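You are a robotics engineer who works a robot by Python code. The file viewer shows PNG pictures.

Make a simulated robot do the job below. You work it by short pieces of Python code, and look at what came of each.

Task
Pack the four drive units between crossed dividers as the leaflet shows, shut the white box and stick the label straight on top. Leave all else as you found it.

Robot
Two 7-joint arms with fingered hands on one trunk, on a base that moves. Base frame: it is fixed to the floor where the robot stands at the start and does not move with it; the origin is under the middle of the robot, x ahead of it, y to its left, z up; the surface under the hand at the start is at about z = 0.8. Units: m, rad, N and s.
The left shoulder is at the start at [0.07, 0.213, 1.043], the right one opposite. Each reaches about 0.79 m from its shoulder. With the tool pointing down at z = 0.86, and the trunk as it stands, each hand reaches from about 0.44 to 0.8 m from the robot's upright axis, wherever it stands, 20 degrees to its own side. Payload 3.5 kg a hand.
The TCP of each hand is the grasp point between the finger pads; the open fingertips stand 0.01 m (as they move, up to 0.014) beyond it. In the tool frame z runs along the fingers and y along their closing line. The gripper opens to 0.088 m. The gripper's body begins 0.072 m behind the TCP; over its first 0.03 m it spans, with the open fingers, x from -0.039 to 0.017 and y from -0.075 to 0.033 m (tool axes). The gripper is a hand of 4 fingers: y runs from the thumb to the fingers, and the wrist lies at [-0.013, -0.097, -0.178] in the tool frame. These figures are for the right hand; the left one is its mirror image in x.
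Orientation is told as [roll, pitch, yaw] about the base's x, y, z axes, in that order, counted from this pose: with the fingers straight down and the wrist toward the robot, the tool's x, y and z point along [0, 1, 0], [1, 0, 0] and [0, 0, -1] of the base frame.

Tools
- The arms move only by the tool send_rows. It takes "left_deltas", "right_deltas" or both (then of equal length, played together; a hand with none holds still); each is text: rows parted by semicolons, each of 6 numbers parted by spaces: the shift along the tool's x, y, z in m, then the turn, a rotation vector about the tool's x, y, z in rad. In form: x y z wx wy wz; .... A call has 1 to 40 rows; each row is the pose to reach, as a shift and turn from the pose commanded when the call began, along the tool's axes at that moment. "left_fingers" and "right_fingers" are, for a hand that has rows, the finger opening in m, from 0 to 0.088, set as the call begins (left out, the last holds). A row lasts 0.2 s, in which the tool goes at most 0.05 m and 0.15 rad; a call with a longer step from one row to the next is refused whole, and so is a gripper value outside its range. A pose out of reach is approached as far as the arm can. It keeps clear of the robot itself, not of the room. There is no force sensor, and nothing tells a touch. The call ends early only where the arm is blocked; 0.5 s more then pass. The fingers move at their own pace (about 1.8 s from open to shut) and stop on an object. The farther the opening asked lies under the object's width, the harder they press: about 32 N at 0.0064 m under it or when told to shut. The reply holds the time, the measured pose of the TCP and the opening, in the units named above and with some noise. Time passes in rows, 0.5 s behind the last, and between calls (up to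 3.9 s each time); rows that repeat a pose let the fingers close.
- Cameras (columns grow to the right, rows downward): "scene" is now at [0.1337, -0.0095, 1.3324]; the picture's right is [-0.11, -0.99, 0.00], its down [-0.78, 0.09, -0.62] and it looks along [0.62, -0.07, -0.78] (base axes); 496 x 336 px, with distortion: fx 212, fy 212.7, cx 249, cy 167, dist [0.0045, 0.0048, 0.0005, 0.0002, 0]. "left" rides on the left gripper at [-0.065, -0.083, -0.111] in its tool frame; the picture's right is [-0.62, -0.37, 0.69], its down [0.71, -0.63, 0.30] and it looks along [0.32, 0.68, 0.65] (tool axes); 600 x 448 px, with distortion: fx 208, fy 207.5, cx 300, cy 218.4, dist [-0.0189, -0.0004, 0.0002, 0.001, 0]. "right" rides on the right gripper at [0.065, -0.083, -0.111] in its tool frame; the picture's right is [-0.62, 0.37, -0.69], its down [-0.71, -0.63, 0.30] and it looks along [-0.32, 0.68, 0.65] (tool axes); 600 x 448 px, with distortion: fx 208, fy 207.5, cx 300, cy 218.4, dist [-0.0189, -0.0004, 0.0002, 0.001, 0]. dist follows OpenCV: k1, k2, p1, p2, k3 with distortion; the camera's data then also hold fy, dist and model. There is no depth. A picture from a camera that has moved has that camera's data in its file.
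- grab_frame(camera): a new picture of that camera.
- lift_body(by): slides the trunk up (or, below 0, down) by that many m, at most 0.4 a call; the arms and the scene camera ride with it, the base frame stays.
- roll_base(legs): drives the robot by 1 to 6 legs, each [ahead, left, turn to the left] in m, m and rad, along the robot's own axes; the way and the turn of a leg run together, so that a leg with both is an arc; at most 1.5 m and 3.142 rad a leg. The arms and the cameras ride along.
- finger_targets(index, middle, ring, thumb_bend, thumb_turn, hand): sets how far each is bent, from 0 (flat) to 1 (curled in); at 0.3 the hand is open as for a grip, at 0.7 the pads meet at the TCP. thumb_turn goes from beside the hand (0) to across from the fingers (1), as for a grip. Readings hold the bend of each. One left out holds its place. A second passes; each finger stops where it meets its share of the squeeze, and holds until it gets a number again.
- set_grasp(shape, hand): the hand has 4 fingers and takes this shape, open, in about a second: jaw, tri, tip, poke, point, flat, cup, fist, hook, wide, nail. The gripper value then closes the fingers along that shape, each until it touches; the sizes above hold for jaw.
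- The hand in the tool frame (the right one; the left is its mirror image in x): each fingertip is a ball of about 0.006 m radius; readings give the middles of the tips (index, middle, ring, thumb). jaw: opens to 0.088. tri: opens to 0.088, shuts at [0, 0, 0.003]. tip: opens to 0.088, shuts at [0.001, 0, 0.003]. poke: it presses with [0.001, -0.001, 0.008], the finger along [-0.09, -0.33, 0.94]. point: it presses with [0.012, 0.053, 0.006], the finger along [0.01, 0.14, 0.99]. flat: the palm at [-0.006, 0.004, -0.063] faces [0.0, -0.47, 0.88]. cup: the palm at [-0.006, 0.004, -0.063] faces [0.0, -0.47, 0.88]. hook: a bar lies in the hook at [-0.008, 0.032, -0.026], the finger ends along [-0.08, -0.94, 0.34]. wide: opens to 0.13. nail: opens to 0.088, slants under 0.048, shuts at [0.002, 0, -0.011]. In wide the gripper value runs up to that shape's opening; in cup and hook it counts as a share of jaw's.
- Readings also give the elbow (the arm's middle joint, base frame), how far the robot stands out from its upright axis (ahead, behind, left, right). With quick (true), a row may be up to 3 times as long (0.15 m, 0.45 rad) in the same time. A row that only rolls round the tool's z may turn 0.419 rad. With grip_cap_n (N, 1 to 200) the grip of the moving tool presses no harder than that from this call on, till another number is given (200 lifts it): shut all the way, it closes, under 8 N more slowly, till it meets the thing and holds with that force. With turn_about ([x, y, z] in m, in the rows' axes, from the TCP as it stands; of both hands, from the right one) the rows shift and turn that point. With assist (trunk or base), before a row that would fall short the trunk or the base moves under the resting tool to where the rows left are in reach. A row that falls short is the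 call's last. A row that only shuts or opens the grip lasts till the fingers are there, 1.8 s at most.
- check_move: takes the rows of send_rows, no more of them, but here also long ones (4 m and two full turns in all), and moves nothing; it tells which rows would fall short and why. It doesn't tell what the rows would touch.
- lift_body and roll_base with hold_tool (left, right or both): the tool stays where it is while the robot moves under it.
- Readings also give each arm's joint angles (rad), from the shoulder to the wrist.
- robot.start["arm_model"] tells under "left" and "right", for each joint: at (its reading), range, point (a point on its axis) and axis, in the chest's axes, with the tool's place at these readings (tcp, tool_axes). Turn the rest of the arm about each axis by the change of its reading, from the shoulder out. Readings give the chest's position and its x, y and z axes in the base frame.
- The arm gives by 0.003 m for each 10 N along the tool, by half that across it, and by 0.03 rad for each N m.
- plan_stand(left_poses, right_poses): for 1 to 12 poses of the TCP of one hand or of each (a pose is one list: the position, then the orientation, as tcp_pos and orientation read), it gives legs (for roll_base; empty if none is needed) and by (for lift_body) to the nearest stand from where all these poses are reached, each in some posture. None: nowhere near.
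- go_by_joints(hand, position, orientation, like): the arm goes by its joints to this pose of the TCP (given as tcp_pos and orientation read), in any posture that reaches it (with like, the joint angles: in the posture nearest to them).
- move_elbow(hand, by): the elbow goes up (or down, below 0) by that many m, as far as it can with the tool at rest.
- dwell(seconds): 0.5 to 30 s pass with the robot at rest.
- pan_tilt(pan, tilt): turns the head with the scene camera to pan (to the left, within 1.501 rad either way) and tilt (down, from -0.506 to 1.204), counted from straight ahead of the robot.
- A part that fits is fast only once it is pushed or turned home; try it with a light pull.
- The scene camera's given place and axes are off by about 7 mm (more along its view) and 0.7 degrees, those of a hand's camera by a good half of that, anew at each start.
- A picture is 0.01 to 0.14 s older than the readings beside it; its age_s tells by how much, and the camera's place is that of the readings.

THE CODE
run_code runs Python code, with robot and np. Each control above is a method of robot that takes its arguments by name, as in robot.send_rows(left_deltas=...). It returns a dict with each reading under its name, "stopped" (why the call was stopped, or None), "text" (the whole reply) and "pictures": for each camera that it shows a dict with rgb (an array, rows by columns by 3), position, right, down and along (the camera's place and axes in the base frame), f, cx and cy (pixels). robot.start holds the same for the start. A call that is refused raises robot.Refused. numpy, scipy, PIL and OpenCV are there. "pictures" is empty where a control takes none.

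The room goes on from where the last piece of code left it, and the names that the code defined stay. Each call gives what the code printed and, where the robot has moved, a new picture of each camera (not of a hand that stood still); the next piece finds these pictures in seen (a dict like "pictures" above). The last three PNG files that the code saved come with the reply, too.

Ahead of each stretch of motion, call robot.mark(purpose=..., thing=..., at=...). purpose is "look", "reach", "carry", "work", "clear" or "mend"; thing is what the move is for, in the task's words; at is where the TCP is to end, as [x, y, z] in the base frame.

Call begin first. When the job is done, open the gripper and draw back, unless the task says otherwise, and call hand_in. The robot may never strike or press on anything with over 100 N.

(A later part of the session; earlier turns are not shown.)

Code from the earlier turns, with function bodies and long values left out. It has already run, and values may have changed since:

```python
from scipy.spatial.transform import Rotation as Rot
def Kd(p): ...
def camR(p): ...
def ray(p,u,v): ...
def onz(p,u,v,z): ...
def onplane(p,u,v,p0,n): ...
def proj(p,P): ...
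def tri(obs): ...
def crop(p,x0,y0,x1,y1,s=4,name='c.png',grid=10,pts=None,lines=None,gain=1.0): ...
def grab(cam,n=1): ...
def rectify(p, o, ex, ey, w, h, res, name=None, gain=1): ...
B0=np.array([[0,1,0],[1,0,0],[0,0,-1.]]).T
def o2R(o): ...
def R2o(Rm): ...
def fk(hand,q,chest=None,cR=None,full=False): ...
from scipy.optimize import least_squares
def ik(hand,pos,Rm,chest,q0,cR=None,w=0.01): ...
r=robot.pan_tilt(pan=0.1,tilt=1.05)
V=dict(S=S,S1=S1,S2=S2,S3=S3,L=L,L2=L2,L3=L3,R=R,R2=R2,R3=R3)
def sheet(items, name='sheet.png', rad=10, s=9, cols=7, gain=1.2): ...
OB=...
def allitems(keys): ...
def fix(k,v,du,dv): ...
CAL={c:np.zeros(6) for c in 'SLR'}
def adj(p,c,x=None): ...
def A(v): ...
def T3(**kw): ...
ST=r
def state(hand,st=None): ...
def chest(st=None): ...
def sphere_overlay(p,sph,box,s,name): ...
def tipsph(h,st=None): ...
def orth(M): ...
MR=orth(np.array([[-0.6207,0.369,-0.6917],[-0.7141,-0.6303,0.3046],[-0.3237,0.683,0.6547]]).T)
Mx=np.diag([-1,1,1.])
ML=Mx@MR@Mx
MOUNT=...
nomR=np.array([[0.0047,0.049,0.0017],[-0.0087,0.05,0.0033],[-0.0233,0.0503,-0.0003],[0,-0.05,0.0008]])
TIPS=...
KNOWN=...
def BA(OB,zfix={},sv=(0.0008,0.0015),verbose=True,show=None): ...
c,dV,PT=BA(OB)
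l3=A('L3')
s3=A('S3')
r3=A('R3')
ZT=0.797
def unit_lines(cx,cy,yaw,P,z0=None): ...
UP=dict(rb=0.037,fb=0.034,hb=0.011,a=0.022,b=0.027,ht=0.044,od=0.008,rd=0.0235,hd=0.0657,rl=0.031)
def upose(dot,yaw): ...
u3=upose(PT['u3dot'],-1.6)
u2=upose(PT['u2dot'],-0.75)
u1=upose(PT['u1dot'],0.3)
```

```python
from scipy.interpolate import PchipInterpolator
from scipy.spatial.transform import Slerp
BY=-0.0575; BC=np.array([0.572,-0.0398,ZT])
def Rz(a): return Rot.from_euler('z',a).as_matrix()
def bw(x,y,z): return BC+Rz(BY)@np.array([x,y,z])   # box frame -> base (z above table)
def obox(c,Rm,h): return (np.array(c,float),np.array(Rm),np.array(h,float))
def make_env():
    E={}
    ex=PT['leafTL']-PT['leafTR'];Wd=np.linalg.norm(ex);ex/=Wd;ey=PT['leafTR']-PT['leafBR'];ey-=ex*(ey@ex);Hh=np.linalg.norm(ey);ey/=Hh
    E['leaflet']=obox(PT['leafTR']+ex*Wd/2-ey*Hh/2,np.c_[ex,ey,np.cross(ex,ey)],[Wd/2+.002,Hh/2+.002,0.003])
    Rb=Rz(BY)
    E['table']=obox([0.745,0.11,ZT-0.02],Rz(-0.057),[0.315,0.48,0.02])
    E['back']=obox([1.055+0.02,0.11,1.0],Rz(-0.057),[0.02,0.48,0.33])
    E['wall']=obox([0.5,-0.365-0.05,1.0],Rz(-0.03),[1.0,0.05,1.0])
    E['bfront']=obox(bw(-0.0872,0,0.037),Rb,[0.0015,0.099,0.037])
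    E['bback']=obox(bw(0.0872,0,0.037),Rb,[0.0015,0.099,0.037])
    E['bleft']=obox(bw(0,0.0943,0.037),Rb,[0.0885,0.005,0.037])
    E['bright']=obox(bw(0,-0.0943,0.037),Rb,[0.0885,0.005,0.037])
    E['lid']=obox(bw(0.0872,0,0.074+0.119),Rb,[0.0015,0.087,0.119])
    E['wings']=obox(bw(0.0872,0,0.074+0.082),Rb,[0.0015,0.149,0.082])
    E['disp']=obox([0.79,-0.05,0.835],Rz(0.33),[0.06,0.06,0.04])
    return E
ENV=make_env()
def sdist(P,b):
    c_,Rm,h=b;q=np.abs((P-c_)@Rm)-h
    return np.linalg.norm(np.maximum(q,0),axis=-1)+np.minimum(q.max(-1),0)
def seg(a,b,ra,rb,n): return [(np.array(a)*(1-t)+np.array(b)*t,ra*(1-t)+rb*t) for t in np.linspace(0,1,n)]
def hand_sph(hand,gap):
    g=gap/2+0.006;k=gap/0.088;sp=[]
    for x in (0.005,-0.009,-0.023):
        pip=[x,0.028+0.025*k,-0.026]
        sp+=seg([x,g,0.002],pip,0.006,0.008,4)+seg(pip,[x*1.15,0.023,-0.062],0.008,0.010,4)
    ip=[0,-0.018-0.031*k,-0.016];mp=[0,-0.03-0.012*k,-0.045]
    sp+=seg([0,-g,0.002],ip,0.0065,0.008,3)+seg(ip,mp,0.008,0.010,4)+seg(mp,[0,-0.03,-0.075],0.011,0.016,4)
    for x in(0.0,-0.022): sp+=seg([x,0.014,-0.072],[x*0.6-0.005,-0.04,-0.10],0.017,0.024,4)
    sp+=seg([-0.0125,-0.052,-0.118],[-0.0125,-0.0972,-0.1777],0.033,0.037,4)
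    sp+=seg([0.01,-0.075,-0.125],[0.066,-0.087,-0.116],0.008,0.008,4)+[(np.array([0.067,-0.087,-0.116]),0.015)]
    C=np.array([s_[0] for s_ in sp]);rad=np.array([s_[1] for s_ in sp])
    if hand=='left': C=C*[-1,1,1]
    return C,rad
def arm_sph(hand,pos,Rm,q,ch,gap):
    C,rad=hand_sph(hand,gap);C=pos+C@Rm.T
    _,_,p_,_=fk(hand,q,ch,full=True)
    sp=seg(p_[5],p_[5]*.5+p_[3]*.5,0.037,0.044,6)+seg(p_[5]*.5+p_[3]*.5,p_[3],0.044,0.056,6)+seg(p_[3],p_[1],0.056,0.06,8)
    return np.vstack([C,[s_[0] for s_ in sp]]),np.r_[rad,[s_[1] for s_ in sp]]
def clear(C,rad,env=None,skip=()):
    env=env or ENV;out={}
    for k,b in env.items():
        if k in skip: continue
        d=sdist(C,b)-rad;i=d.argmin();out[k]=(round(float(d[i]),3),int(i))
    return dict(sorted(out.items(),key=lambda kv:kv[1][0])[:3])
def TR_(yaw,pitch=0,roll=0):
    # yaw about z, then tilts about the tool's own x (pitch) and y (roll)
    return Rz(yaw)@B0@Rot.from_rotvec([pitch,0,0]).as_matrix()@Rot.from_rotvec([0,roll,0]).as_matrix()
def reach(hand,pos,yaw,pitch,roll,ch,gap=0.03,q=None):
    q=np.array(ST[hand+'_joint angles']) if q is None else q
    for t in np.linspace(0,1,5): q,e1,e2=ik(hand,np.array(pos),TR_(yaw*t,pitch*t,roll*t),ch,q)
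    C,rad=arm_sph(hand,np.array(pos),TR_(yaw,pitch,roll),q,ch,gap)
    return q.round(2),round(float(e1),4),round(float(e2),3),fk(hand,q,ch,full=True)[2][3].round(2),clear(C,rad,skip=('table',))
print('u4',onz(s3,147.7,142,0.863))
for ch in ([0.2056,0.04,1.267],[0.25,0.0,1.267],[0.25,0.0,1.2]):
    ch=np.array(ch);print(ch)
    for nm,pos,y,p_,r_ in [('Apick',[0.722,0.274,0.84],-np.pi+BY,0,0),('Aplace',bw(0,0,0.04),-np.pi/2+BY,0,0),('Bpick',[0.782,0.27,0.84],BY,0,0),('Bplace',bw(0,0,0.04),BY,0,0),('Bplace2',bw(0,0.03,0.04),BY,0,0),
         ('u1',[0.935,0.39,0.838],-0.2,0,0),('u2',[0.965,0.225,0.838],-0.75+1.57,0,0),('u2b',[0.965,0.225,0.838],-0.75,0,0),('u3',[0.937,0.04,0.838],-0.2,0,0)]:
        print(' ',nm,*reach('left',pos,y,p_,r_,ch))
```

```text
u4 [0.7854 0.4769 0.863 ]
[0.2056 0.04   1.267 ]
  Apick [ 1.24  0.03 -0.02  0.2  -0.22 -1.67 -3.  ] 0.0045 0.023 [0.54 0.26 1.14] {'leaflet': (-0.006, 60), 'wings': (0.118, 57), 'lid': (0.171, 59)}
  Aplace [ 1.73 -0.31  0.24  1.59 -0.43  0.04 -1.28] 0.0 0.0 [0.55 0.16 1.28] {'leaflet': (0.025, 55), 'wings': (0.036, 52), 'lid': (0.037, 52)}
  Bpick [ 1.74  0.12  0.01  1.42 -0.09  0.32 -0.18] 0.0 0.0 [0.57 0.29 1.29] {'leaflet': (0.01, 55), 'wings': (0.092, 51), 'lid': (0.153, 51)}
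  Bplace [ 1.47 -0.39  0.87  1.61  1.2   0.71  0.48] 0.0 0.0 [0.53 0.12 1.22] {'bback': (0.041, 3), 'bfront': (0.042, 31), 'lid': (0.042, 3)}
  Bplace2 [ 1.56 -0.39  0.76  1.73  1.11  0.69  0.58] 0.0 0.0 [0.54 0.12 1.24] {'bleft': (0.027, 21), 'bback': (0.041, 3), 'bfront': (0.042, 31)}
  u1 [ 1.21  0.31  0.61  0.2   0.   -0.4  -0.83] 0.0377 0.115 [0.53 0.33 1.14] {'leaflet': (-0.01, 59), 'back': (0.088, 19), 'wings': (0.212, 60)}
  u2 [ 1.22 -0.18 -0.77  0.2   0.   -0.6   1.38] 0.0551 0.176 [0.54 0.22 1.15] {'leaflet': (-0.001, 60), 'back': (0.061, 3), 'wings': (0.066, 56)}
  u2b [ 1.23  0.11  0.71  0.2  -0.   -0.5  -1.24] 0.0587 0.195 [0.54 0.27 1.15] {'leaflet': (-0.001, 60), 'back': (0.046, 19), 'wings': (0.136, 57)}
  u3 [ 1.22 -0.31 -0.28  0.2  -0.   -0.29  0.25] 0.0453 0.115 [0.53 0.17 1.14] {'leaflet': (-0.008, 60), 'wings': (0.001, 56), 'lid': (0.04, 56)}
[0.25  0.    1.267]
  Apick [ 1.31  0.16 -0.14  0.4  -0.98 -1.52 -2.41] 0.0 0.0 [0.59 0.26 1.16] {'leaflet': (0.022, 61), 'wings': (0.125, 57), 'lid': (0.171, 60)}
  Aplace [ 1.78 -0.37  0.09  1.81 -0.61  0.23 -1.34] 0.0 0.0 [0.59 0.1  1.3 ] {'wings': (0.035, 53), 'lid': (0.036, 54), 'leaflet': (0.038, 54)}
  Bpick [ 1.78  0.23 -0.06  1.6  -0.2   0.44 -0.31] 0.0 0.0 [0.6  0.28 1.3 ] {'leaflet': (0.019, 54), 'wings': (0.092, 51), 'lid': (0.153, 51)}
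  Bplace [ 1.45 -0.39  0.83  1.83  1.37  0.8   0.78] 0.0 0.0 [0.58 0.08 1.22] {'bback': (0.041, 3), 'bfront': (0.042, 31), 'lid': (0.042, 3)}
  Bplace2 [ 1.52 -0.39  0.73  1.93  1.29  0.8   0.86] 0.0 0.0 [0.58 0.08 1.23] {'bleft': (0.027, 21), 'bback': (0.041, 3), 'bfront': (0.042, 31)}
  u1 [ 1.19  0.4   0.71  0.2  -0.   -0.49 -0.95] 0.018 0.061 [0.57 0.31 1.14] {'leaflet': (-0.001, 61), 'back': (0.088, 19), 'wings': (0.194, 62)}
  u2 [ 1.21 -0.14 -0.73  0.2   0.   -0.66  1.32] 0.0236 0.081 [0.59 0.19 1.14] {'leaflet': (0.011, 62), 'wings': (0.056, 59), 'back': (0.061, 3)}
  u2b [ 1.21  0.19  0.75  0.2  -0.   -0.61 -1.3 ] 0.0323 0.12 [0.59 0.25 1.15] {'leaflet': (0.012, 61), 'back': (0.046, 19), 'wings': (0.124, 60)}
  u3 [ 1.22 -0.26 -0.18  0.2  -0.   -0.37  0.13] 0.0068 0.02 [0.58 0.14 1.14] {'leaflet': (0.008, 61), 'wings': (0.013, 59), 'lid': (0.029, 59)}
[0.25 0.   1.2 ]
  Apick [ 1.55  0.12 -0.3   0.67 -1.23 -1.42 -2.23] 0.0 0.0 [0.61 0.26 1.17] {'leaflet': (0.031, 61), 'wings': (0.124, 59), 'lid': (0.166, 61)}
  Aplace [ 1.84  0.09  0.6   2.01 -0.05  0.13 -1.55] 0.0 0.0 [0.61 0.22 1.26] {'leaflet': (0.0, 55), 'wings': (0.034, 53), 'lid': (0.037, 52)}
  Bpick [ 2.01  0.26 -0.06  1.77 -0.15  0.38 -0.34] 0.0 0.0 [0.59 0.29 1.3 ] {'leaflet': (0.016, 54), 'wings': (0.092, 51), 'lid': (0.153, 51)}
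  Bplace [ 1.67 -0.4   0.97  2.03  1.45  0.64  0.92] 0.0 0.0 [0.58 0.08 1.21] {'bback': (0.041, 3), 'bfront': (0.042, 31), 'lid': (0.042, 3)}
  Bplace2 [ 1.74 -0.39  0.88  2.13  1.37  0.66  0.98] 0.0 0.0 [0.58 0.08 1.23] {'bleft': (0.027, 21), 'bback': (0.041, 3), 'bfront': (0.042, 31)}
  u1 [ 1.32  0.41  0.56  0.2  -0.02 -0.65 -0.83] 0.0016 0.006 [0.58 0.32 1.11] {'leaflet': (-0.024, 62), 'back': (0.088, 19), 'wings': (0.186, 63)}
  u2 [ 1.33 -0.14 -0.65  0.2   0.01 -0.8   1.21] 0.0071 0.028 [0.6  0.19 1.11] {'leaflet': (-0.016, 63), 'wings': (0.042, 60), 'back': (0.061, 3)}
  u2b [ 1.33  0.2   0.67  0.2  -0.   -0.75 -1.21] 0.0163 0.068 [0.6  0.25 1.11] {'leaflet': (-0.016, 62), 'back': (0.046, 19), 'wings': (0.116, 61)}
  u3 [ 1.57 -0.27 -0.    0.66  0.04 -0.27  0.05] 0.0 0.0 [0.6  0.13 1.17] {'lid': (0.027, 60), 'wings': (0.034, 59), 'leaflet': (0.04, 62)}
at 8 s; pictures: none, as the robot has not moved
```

```python
def path(wps,vmax=0.04,wmax=0.13,ease=True,nmin=1):
    # wps: rows of [x,y,z,yaw,pitch,roll]; first is the start. returns sampled params (without the start)
    W=np.array(wps,float)
    d=np.maximum(np.linalg.norm(np.diff(W[:,:3],axis=0),axis=1)/vmax,np.linalg.norm(np.diff(W[:,3:6],axis=0),axis=1)/wmax)+1e-6
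    s=np.r_[0,np.cumsum(d)];f=PchipInterpolator(s,W) if len(W)>2 else (lambda t:W[0]+(W[1]-W[0])*(np.asarray(t)/s[-1])[...,None])
    ss=np.linspace(0,s[-1],600);Q=f(ss)
    Rs=Rot.from_matrix([TR_(*q_[3:6]) for q_ in Q])
    dd=np.maximum(np.linalg.norm(np.diff(Q[:,:3],axis=0),axis=1)/vmax,(Rs[:-1].inv()*Rs[1:]).magnitude()/wmax)+1e-9
    u=np.r_[0,np.cumsum(dd)];tot=u[-1]
    n=max(nmin,int(np.ceil(tot+(1.6 if ease and tot>1.5 else 0))))
    w=np.ones(n)
    if ease and n>=4: w[0]=w[-1]=0.4;w[1]=w[-2]=0.8
    t=np.cumsum(w)/w.sum()*tot
    return f(np.interp(t,u,ss))
def poses(Q): return [(q_[:3],TR_(*q_[3:6])) for q_ in Q]
CMD={}
def sync(hand): CMD[hand]=state(hand)
def rows(hand,ps,base=None):
    p0,R0=base or CMD[hand]
    return '; '.join(' '.join('%.5f'%v for v in np.r_[R0.T@(p-p0),Rot.from_matrix(R0.T@Rm).as_rotvec()]) for p,Rm in ps)
def params(hand,near=0.0,pose=None):
    p,Rm=pose or CMD[hand]
    def f(a): return Rot.from_matrix(TR_(*a).T@Rm).as_rotvec()
    near=np.r_[near,0,0] if np.isscalar(near) else np.array(near)
    return np.r_[p,least_squares(f,near).x]
LOG=[]
def brief(r,hands=('left','right')):
    print('t',r['clock'],'stopped',r['stopped'],'chest',r['chest position'])
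    for h in hands: print(h,r[h+'_tcp_pos'],r[h+'_orientation'],'gap',r[h+'_finger_gap'],'q',r[h+'_joint angles'],'elbow',r[h+'_elbow'])
    known=set(r.keys())
    for ln in r['text'].split('\n'):
        if ln.split(':')[0] not in known: print('>>',ln)
def send(left=None,right=None,lf=None,rf=None,**kw):
    global ST
    a={}
    if left is not None and right is not None:
        n=max(len(left),len(right));left=list(left)+[left[-1]]*(n-len(left));right=list(right)+[right[-1]]*(n-len(right))
    if left is not None: a['left_deltas']=rows('left',left)
    if right is not None: a['right_deltas']=rows('right',right)
    if lf is not None: a['left_fingers']=lf
    if rf is not None: a['right_fingers']=rf
    r=robot.send_rows(**a,**kw);ST=r;LOG.append(r)
    hs=[h for h,p in(('left',left),('right',right)) if p is not None]
    brief(r,hs)
    for h,p in(('left',left),('right',right)):
        if p is not None:
            CMD[h]=p[-1];tp,Rt=state(h)
            print(' err',h,(tp-p[-1][0]).round(4),Rot.from_matrix(Rt@p[-1][1].T).as_rotvec().round(3))
    return r
def check(left=None,right=None):
    a={}
    if left is not None: a['left_deltas']=rows('left',left)
    if right is not None: a['right_deltas']=rows('right',right)
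    print(robot.check_move(**a)['text'])
def sim(hand,ps,gap,held=None,skip=(),q=None,ch=None,every=1,env=None,quiet=False):
    q=np.array(ST[hand+'_joint angles']) if q is None else q;ch=chest()[0] if ch is None else ch;worst={}
    for i,(p,Rm) in enumerate(ps):
        q,e1,e2=ik(hand,p,Rm,ch,q);C,rad=arm_sph(hand,p,Rm,q,ch,gap)
        if held is not None: C=np.vstack([C,p+held[0]@Rm.T]);rad=np.r_[rad,held[1]]
        cl=clear(C,rad,env,skip)
        for k,v in cl.items():
            if k not in worst or v[0]<worst[k][0]: worst[k]=(v[0],v[1],i)
        if not quiet and (i%every==0 or i==len(ps)-1): print(i,p.round(3),q.round(2),'%.3f %.3f'%(e1,e2),cl)
    print('worst',dict(sorted(worst.items(),key=lambda kv:kv[1][0])[:5]))
    return q
robot.mark(purpose="reach",thing="first divider (slot up)",at=[0.722,0.274,0.838])
ST=robot.roll_base(legs=[[0.045,-0.03,0.0]]);brief(ST);print(ST['robot x, y, heading'],ST['stands out'])
sync('left');sync('right')
s0=params('left');print(s0)
YA=-np.pi-0.058
Q=path([s0,[0.72,0.24,1.12,-1.2,0,0],[0.728,0.27,1.03,-2.4,0,0],[0.722,0.274,0.915,YA,0,0]]);ps=poses(Q);print(len(ps))
sim('left',ps+[(np.array([0.722,0.274,0.838]),ps[-1][1])],0.04,every=3)
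check(left=ps+[(np.array([0.722,0.274,0.838]),ps[-1][1])])
```

```text
t 10.0 stopped None chest [0.2554, 0.0083, 1.2677]
left [0.6831, 0.1952, 1.1422] [0.003, 0.006, -0.002] gap 0.0874 q [2.969, 0.075, 0.131, 2.403, 0.148, 0.073, 0.045] elbow [0.3987, 0.2427, 1.5509]
right [0.7441, -0.2719, 1.1165] [0.002, 0.005, 0.002] gap 0.0876 q [2.747, 0.119, -0.257, 2.142, -0.162, 0.037, -0.237] elbow [0.4552, -0.2426, 1.525]
[0.2482, 0.0089, 0.004] [0.559, 0.265, 0.28, 0.344]
[ 0.6831  0.1952  1.1422 -0.002   0.006   0.003 ]
27
0 [0.685 0.197 1.142] [ 2.94  0.11  0.11  2.38  0.12  0.07 -0.04] 0.000 0.000 {'leaflet': (0.085, 24), 'wings': (0.135, 24), 'lid': (0.153, 0)}
3 [0.699 0.212 1.139] [ 2.89  0.31 -0.02  2.28 -0.04 -0.04 -0.57] 0.000 0.000 {'leaflet': (0.092, 24), 'wings': (0.142, 0), 'lid': (0.161, 0)}
6 [0.712 0.226 1.131] [ 2.79  0.43 -0.09  2.1  -0.2  -0.3  -1.  ] 0.000 0.000 {'leaflet': (0.099, 24), 'wings': (0.143, 0), 'lid': (0.167, 2)}
9 [0.72  0.239 1.121] [ 2.66  0.48 -0.1   1.9  -0.33 -0.59 -1.3 ] 0.000 0.000 {'leaflet': (0.106, 24), 'wings': (0.143, 0), 'lid': (0.168, 3)}
12 [0.723 0.25  1.104] [ 2.49  0.48 -0.08  1.7  -0.45 -0.87 -1.54] 0.000 0.000 {'leaflet': (0.111, 24), 'wings': (0.141, 0), 'lid': (0.171, 3)}
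15 [0.726 0.261 1.076] [ 2.3   0.44 -0.05  1.49 -0.57 -1.11 -1.76] 0.000 0.000 {'leaflet': (0.098, 1), 'wings': (0.137, 3), 'lid': (0.18, 19)}
18 [0.728 0.269 1.041] [ 2.11  0.36 -0.04  1.3  -0.67 -1.29 -1.99] 0.000 0.000 {'leaflet': (0.081, 3), 'wings': (0.126, 19), 'lid': (0.182, 19)}
21 [0.727 0.272 0.998] [ 1.95  0.24 -0.11  1.14 -0.78 -1.38 -2.22] 0.000 0.000 {'leaflet': (0.081, 5), 'wings': (0.126, 19), 'lid': (0.187, 19)}
24 [0.724 0.274 0.94 ] [ 1.77  0.08 -0.28  1.02 -0.88 -1.34 -2.46] 0.000 0.000 {'leaflet': (0.096, 35), 'table': (0.135, 24), 'wings': (0.136, 23)}
27 [0.722 0.274 0.838] [ 1.45  0.06 -0.27  0.7  -0.75 -1.33 -2.64] 0.000 0.000 {'table': (0.032, 24), 'leaflet': (0.056, 60), 'wings': (0.128, 57)}
worst {'table': (0.032, 24, 27), 'leaflet': (0.056, 60, 27), 'wings': (0.124, 19, 19), 'lid': (0.153, 0, 0)}
every row is in reach
left fingertips at the last pose, as now bent (base frame): [[0.669, 0.283, 0.837], [0.667, 0.269, 0.836], [0.667, 0.255, 0.839], [0.768, 0.273, 0.839]]
at 10 s; pictures: scene, right, left
```

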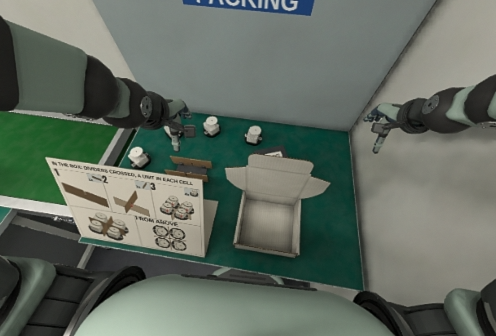

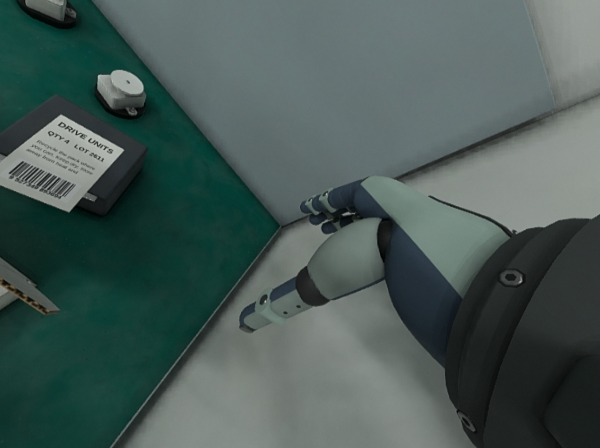

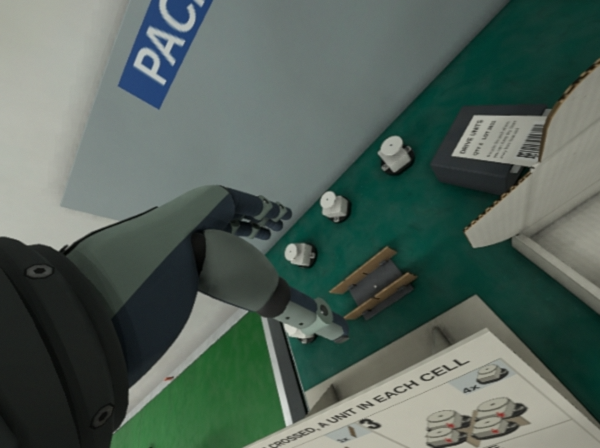

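```python
def read():
    global ST
    ST=robot.grab_frame(camera='scene');return ST
def snap(i,cams='SLR',n=4):
    for k,cn in(('S','scene'),('L','left'),('R','right')):
        if k in cams:
            ps_=[robot.grab_frame(camera=cn)['pictures'][cn] for _ in range(n)]
            p=dict(ps_[-1]);p['rgb']=np.mean([x['rgb'] for x in ps_],0).round().astype(np.uint8)
            for a in('position','right','down','along'): p[a]=np.mean([x[a] for x in ps_],0)
            V[k+str(i)]=p
snap(4);print(read().keys());brief(ST)
print(robot.check_move(left_deltas='0 0 0 0 0 0',right_deltas='0 0 0 0 0 0')['text'])
print([s_[0] for s_ in tipsph('left')])
crop(A('R4'),0,50,170,230,7,'r.png',10,gain=1.3)
crop(A('L4'),310,230,500,400,6,'l.png',10,gain=1.3)
```

```text
dict_keys(['stopped', 'text', 'taken', 'pictures'])
Traceback (most recent call last):
  File "code24", line 12, in <module>
    snap(4);print(read().keys());brief(ST)
                                 ~~~~~^^^^
  File "code23", line 29, in brief
    print('t',r['clock'],'stopped',r['stopped'],'chest',r['chest position'])
              ~^^^^^^^^^
KeyError: 'clock'
at 10 s; pictures: none, as the robot has not moved
```

```python
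ST=dict(r);ST.update({'chest position':[0.2515,0.0095,1.2677],'left_tcp_pos':[0.6831,0.1952,1.1422],'right_tcp_pos':[0.7441,-0.2719,1.1165]})
def cam2tcp(p,k):
    Rm=orth(camR(p))@camR(MOUNT[k]).T
    return np.array(p['position'])-Rm@MOUNT[k]['position'],Rm
for v in('L','L2','L3','L4','R','R2','R3','R4'):
    p_,R_=cam2tcp(V[v],v[0]);print(v,p_,R2o(R_))
print(robot.check_move(left_deltas='0 0 0 0 0 0',right_deltas='0 0 0 0 0 0')['text'])
crop(A('R4'),0,50,170,230,7,'r.png',10,gain=1.3)
crop(A('L4'),310,230,500,400,6,'l.png',10,gain=1.3)
```

```text
L [0.4299 0.1872 0.9179] [ 0.0023 -0.0008 -0.    ]
L2 [0.4303 0.1857 1.1426] [ 0.0025  0.0017 -0.0011]
L3 [0.6334 0.2263 1.1431] [ 0.0006  0.0019 -0.0028]
L4 [0.6833 0.1972 1.1412] [0.0035 0.0042 0.0005]
R [ 0.4903 -0.2792  0.8949] [ 0.0003  0.0012 -0.0025]
R2 [ 0.4913 -0.2807  1.1204] [-0.001   0.0016 -0.0008]
R3 [ 0.6944 -0.2409  1.1201] [-0.0004  0.0001 -0.0008]
R4 [ 0.7438 -0.2714  1.1172] [0.0001 0.0048 0.001 ]
every row is in reach
left fingertips at the last pose, as now bent (base frame): [[0.727, 0.192, 1.141], [0.728, 0.206, 1.14], [0.728, 0.22, 1.143], [0.628, 0.197, 1.143]]
right fingertips at the last pose, as now bent (base frame): [[0.789, -0.265, 1.118], [0.79, -0.279, 1.117], [0.79, -0.293, 1.12], [0.69, -0.27, 1.119]]
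at 10 s; pictures: scene, r.png, l.png
```

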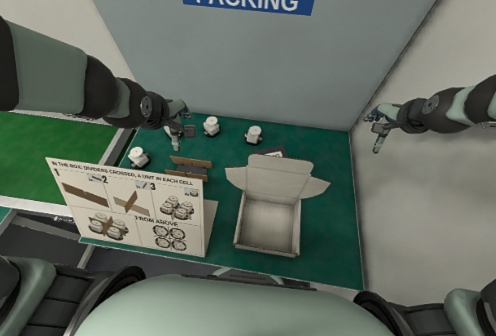

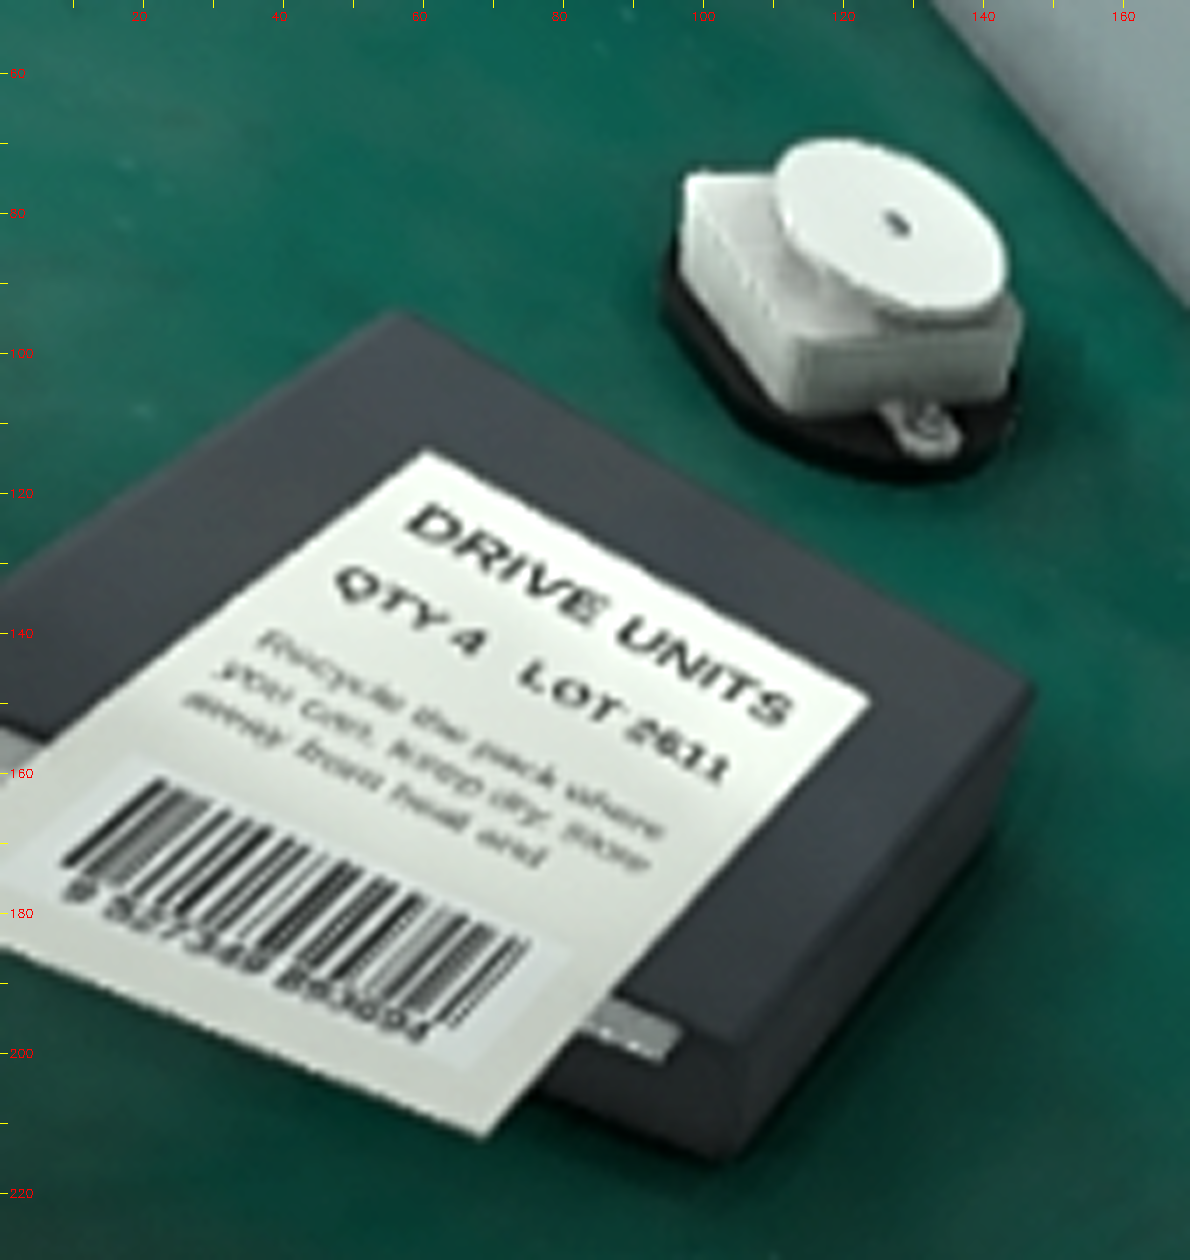

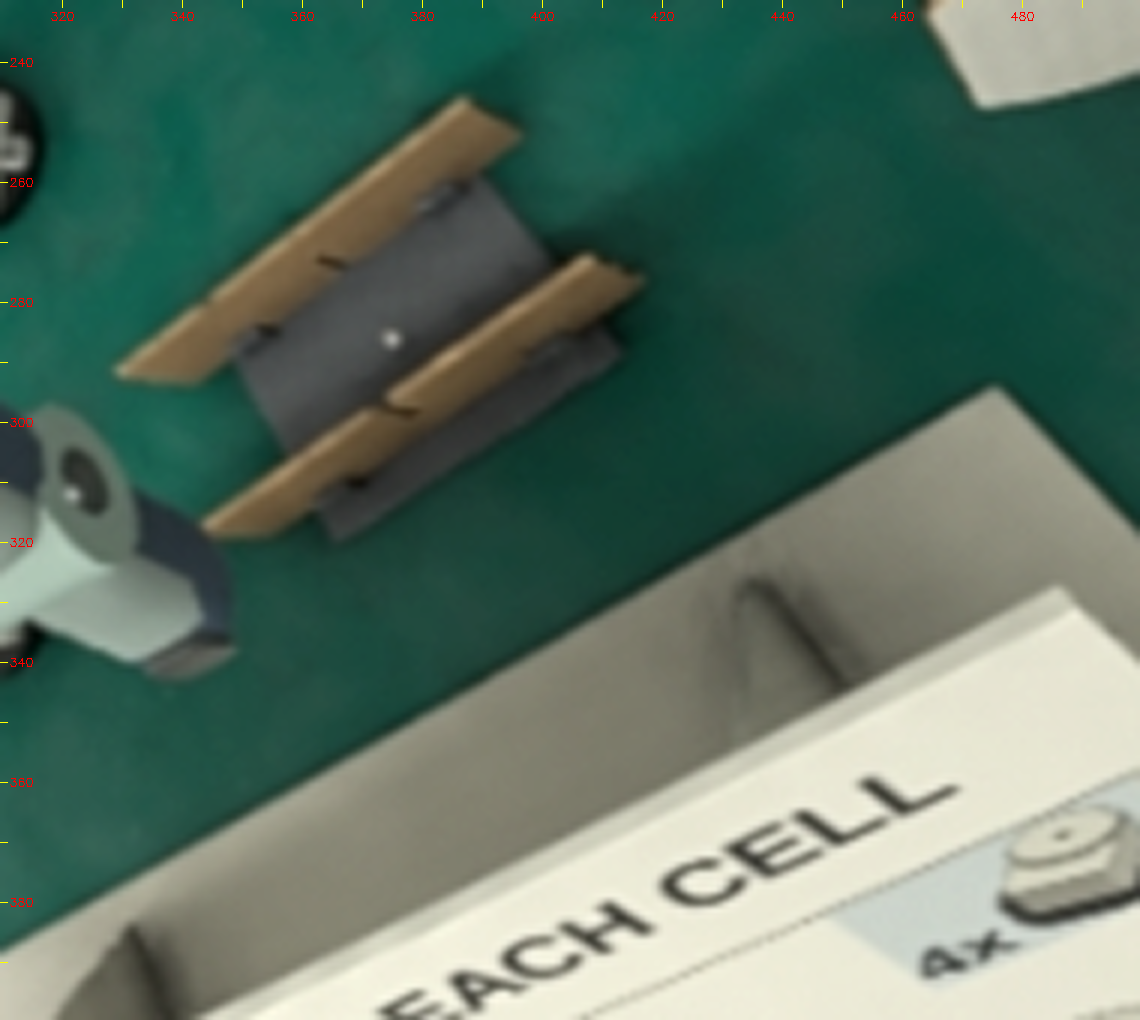

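```python
import re,ast
def tipsat(hand,d):
    t=robot.check_move(**{hand+'_deltas':' '.join(map(str,d))})['text']
    m=re.search(hand+r' fingertips at the last pose.*?: (\[\[.*?\]\])',t)
    return np.array(ast.literal_eval(m.group(1))) if m else t
for d in([0,0,0,0,0,0],[0.2,0,0,0,0,0],[-0.2,0,0,0,0,0],[0,0.2,0,0,0,0],[0,0,0.2,0,0,0],[0,2,0,0,0,0]): print(d,tipsat('left',d))
```

```text
[0, 0, 0, 0, 0, 0] [[0.727 0.192 1.141]
 [0.728 0.206 1.14 ]
 [0.728 0.22  1.143]
 [0.628 0.197 1.143]]
[0.2, 0, 0, 0, 0, 0] [[0.727 0.392 1.142]
 [0.728 0.406 1.141]
 [0.728 0.42  1.144]
 [0.628 0.397 1.143]]
[-0.2, 0, 0, 0, 0, 0] [[ 0.727 -0.008  1.141]
 [ 0.728  0.006  1.14 ]
 [ 0.728  0.02   1.143]
 [ 0.628 -0.003  1.143]]
[0, 0.2, 0, 0, 0, 0] [[0.927 0.192 1.141]
 [0.928 0.206 1.14 ]
 [0.928 0.22  1.143]
 [0.828 0.197 1.142]]
[0, 0, 0.2, 0, 0, 0] [[0.727 0.192 0.941]
 [0.728 0.206 0.94 ]
 [0.728 0.22  0.943]
 [0.628 0.197 0.943]]
Traceback (most recent call last):
  File "code26", line 7, in <module>
    for d in([0,0,0,0,0,0],[0.2,0,0,0,0,0],[-0.2,0,0,0,0,0],[0,0.2,0,0,0,0],[0,0,0.2,0,0,0],[0,2,0,0,0,0]): print(d,tipsat('left',d))
                                                                                                                    ~~~~~~^^^^^^^^^^
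  File "code26", line 4, in tipsat
    t=robot.check_move(**{hand+'_deltas':' '.join(map(str,d))})['text']
      ~~~~~~~~~~~~~~~~^^^^^^^^^^^^^^^^^^^^^^^^^^^^^^^^^^^^^^^^^
Refused: 2.0 is not a number from -1.5 to 1.5
at 10 s; pictures: scene
```

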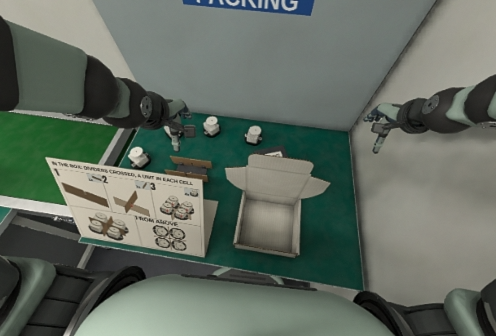

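```python
def getcmd(hand,st=None):
    st=st or ST
    t0=tipsat(hand,[0,0,0,0,0,0]);ax=[]
    for i in range(3):
        d=np.zeros(6);d[i]=1.0
        ax.append((tipsat(hand,d)-t0).mean(0))
    Rm=orth(np.array(ax).T)
    p=(t0-np.array(st[hand+'_fingertips'])@Rm.T).mean(0)
    CMD[hand]=(p,Rm);print(hand,'cmd',p,R2o(Rm))
getcmd('left');getcmd('right')
s0=params('left')
Q=path([s0,[0.72,0.24,1.12,-1.2,0,0],[0.728,0.27,1.03,-2.4,0,0],[0.722,0.274,0.905,YA,0,0]]);ps=poses(Q)
robot.mark(purpose="reach",thing="first divider (slot up)",at=[0.722,0.274,0.838])
send(left=ps,lf=0.036)
snap(5,'SL')
crop(A('L5'),0,0,600,448,2,'l.png',20)
```

```text
left cmd [0.6783 0.1968 1.143 ] [0.0009 0.002  0.001 ]
right cmd [ 0.7398 -0.2699  1.12  ] [0.     0.002  0.0005]
t 16.5 stopped None chest [0.2528, 0.0111, 1.268]
left [0.7217, 0.2768, 0.9078] [0.003, -0.003, 3.08] gap 0.0357 q [1.667, 0.021, -0.368, 0.92, -0.97, -1.299, -2.506] elbow [0.6161, 0.2438, 1.2681]
 err left [-0.0003  0.0028  0.0028] [-0.003  0.003 -0.004]
at 17 s; pictures: scene, right, left, l.png
```

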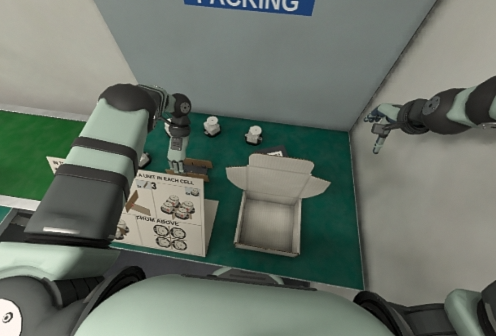

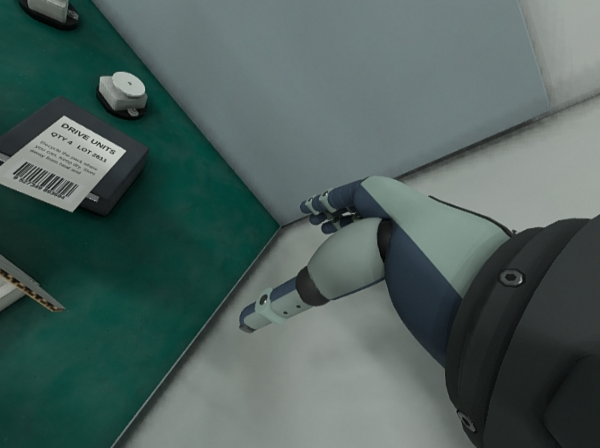

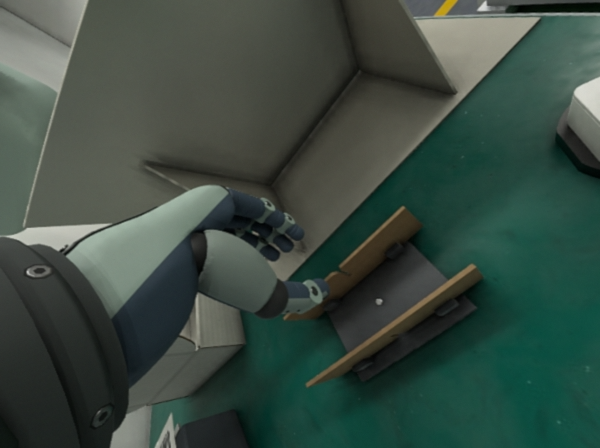

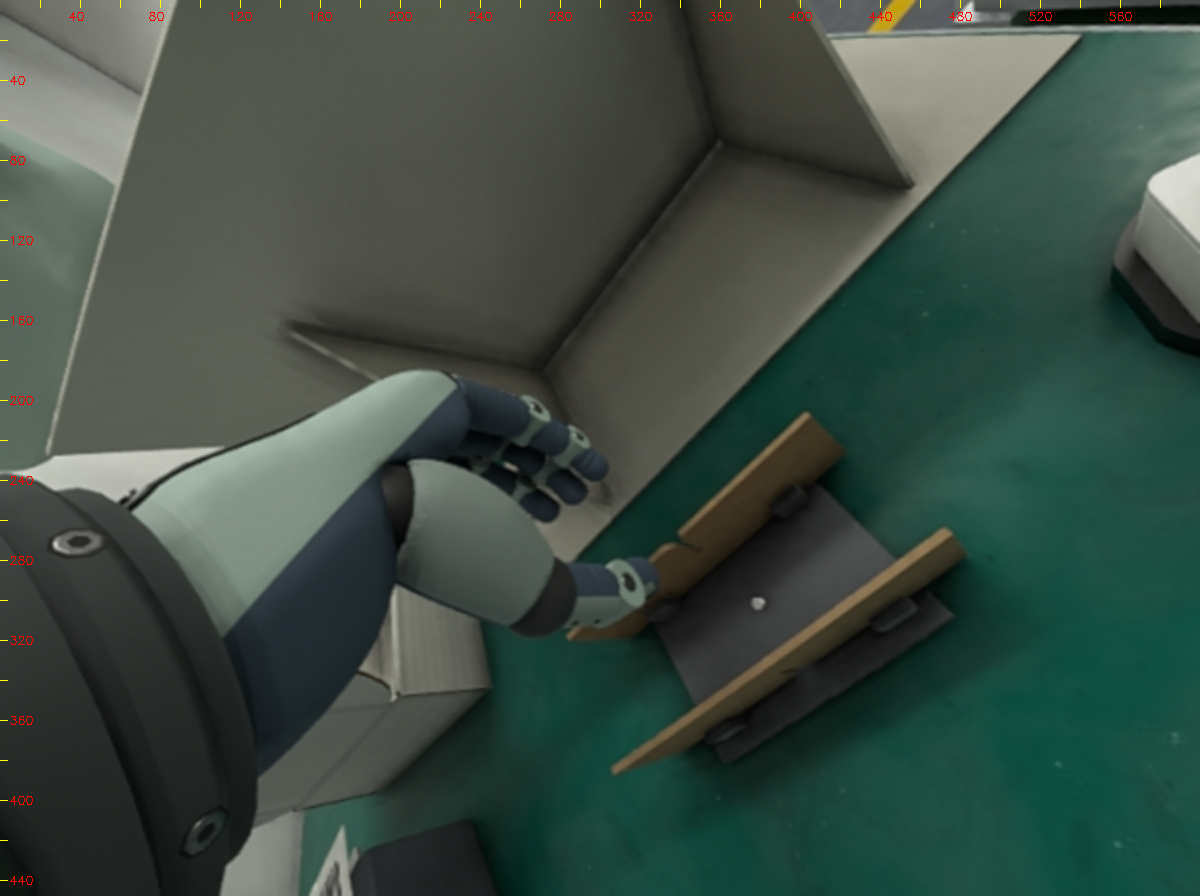

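```python
print(ST['left_fingertips'],ST['left_bend'])
crop(A('L5'),275,195,495,395,6,'l.png',10,gain=1.6)
V['S4']=V['S4']
it=[('Atl','L5',403,206),('Abl','L5',421.7,225.3),('Atr','L5',283,318.5),('Btr','L5',305.5,385),('Btl','L5',472,264),('Bbl','L5',483,275),('dot','L5',378.5,301.3),('dot','L4',375,286),('dot','L3',371.7,260),
('Atr','L4',407.5,272),('Abr','L4',417,276.5),('Btr','L4',387,245.7),('Bbr','L4',396.5,251.7),('Btl','L4',328.7,291.5),('Bbl','L4',341.5,293.7),('Abl','L4',355,319),('leafft','L4',475.7,294),('leafTR','L4',488,330),
('u3dot','R4',127.5,81.3),('labTL','R4',60.3,113.5),('labTR','R4',124,149.5),('labBR','R4',69,212),('labBR','R3',125.7,206.5),('u3dot','L4',393.5,143),('u2dot','L4',327.5,199),('u1dot','L4',290.5,251),('labTL','L4',451,155),('labTR','L4',474,115),
('leafTR','S4',204,180),('leafBR','S4',204,256),('leafTL','S4',44,156),('wingLt','S4',225,167),('wingRt','S4',331,182),('u2dot','S4',212.5,120),('u3dot','S4',256,130),('u4dot','S4',136,152),('u4dot','S3',147.7,142),('tabFR','S4',364,290),('leafft','S4',217,202),('wingLt','L4',463.5,232),('leafftL','L5',540,17),('leafTR','L5',23,227)]
sheet(it,'a.png',gain=1.4)
```

```text
[[-0.0052, 0.0242, 0.0045], [0.0089, 0.0237, 0.0025], [0.0226, 0.0243, -0.0003], [0.0005, -0.0255, 0.0025]] [0.53, 0.54, 0.53, 0.53, 1.0]
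at 17 s; pictures: l.png, a.png
```

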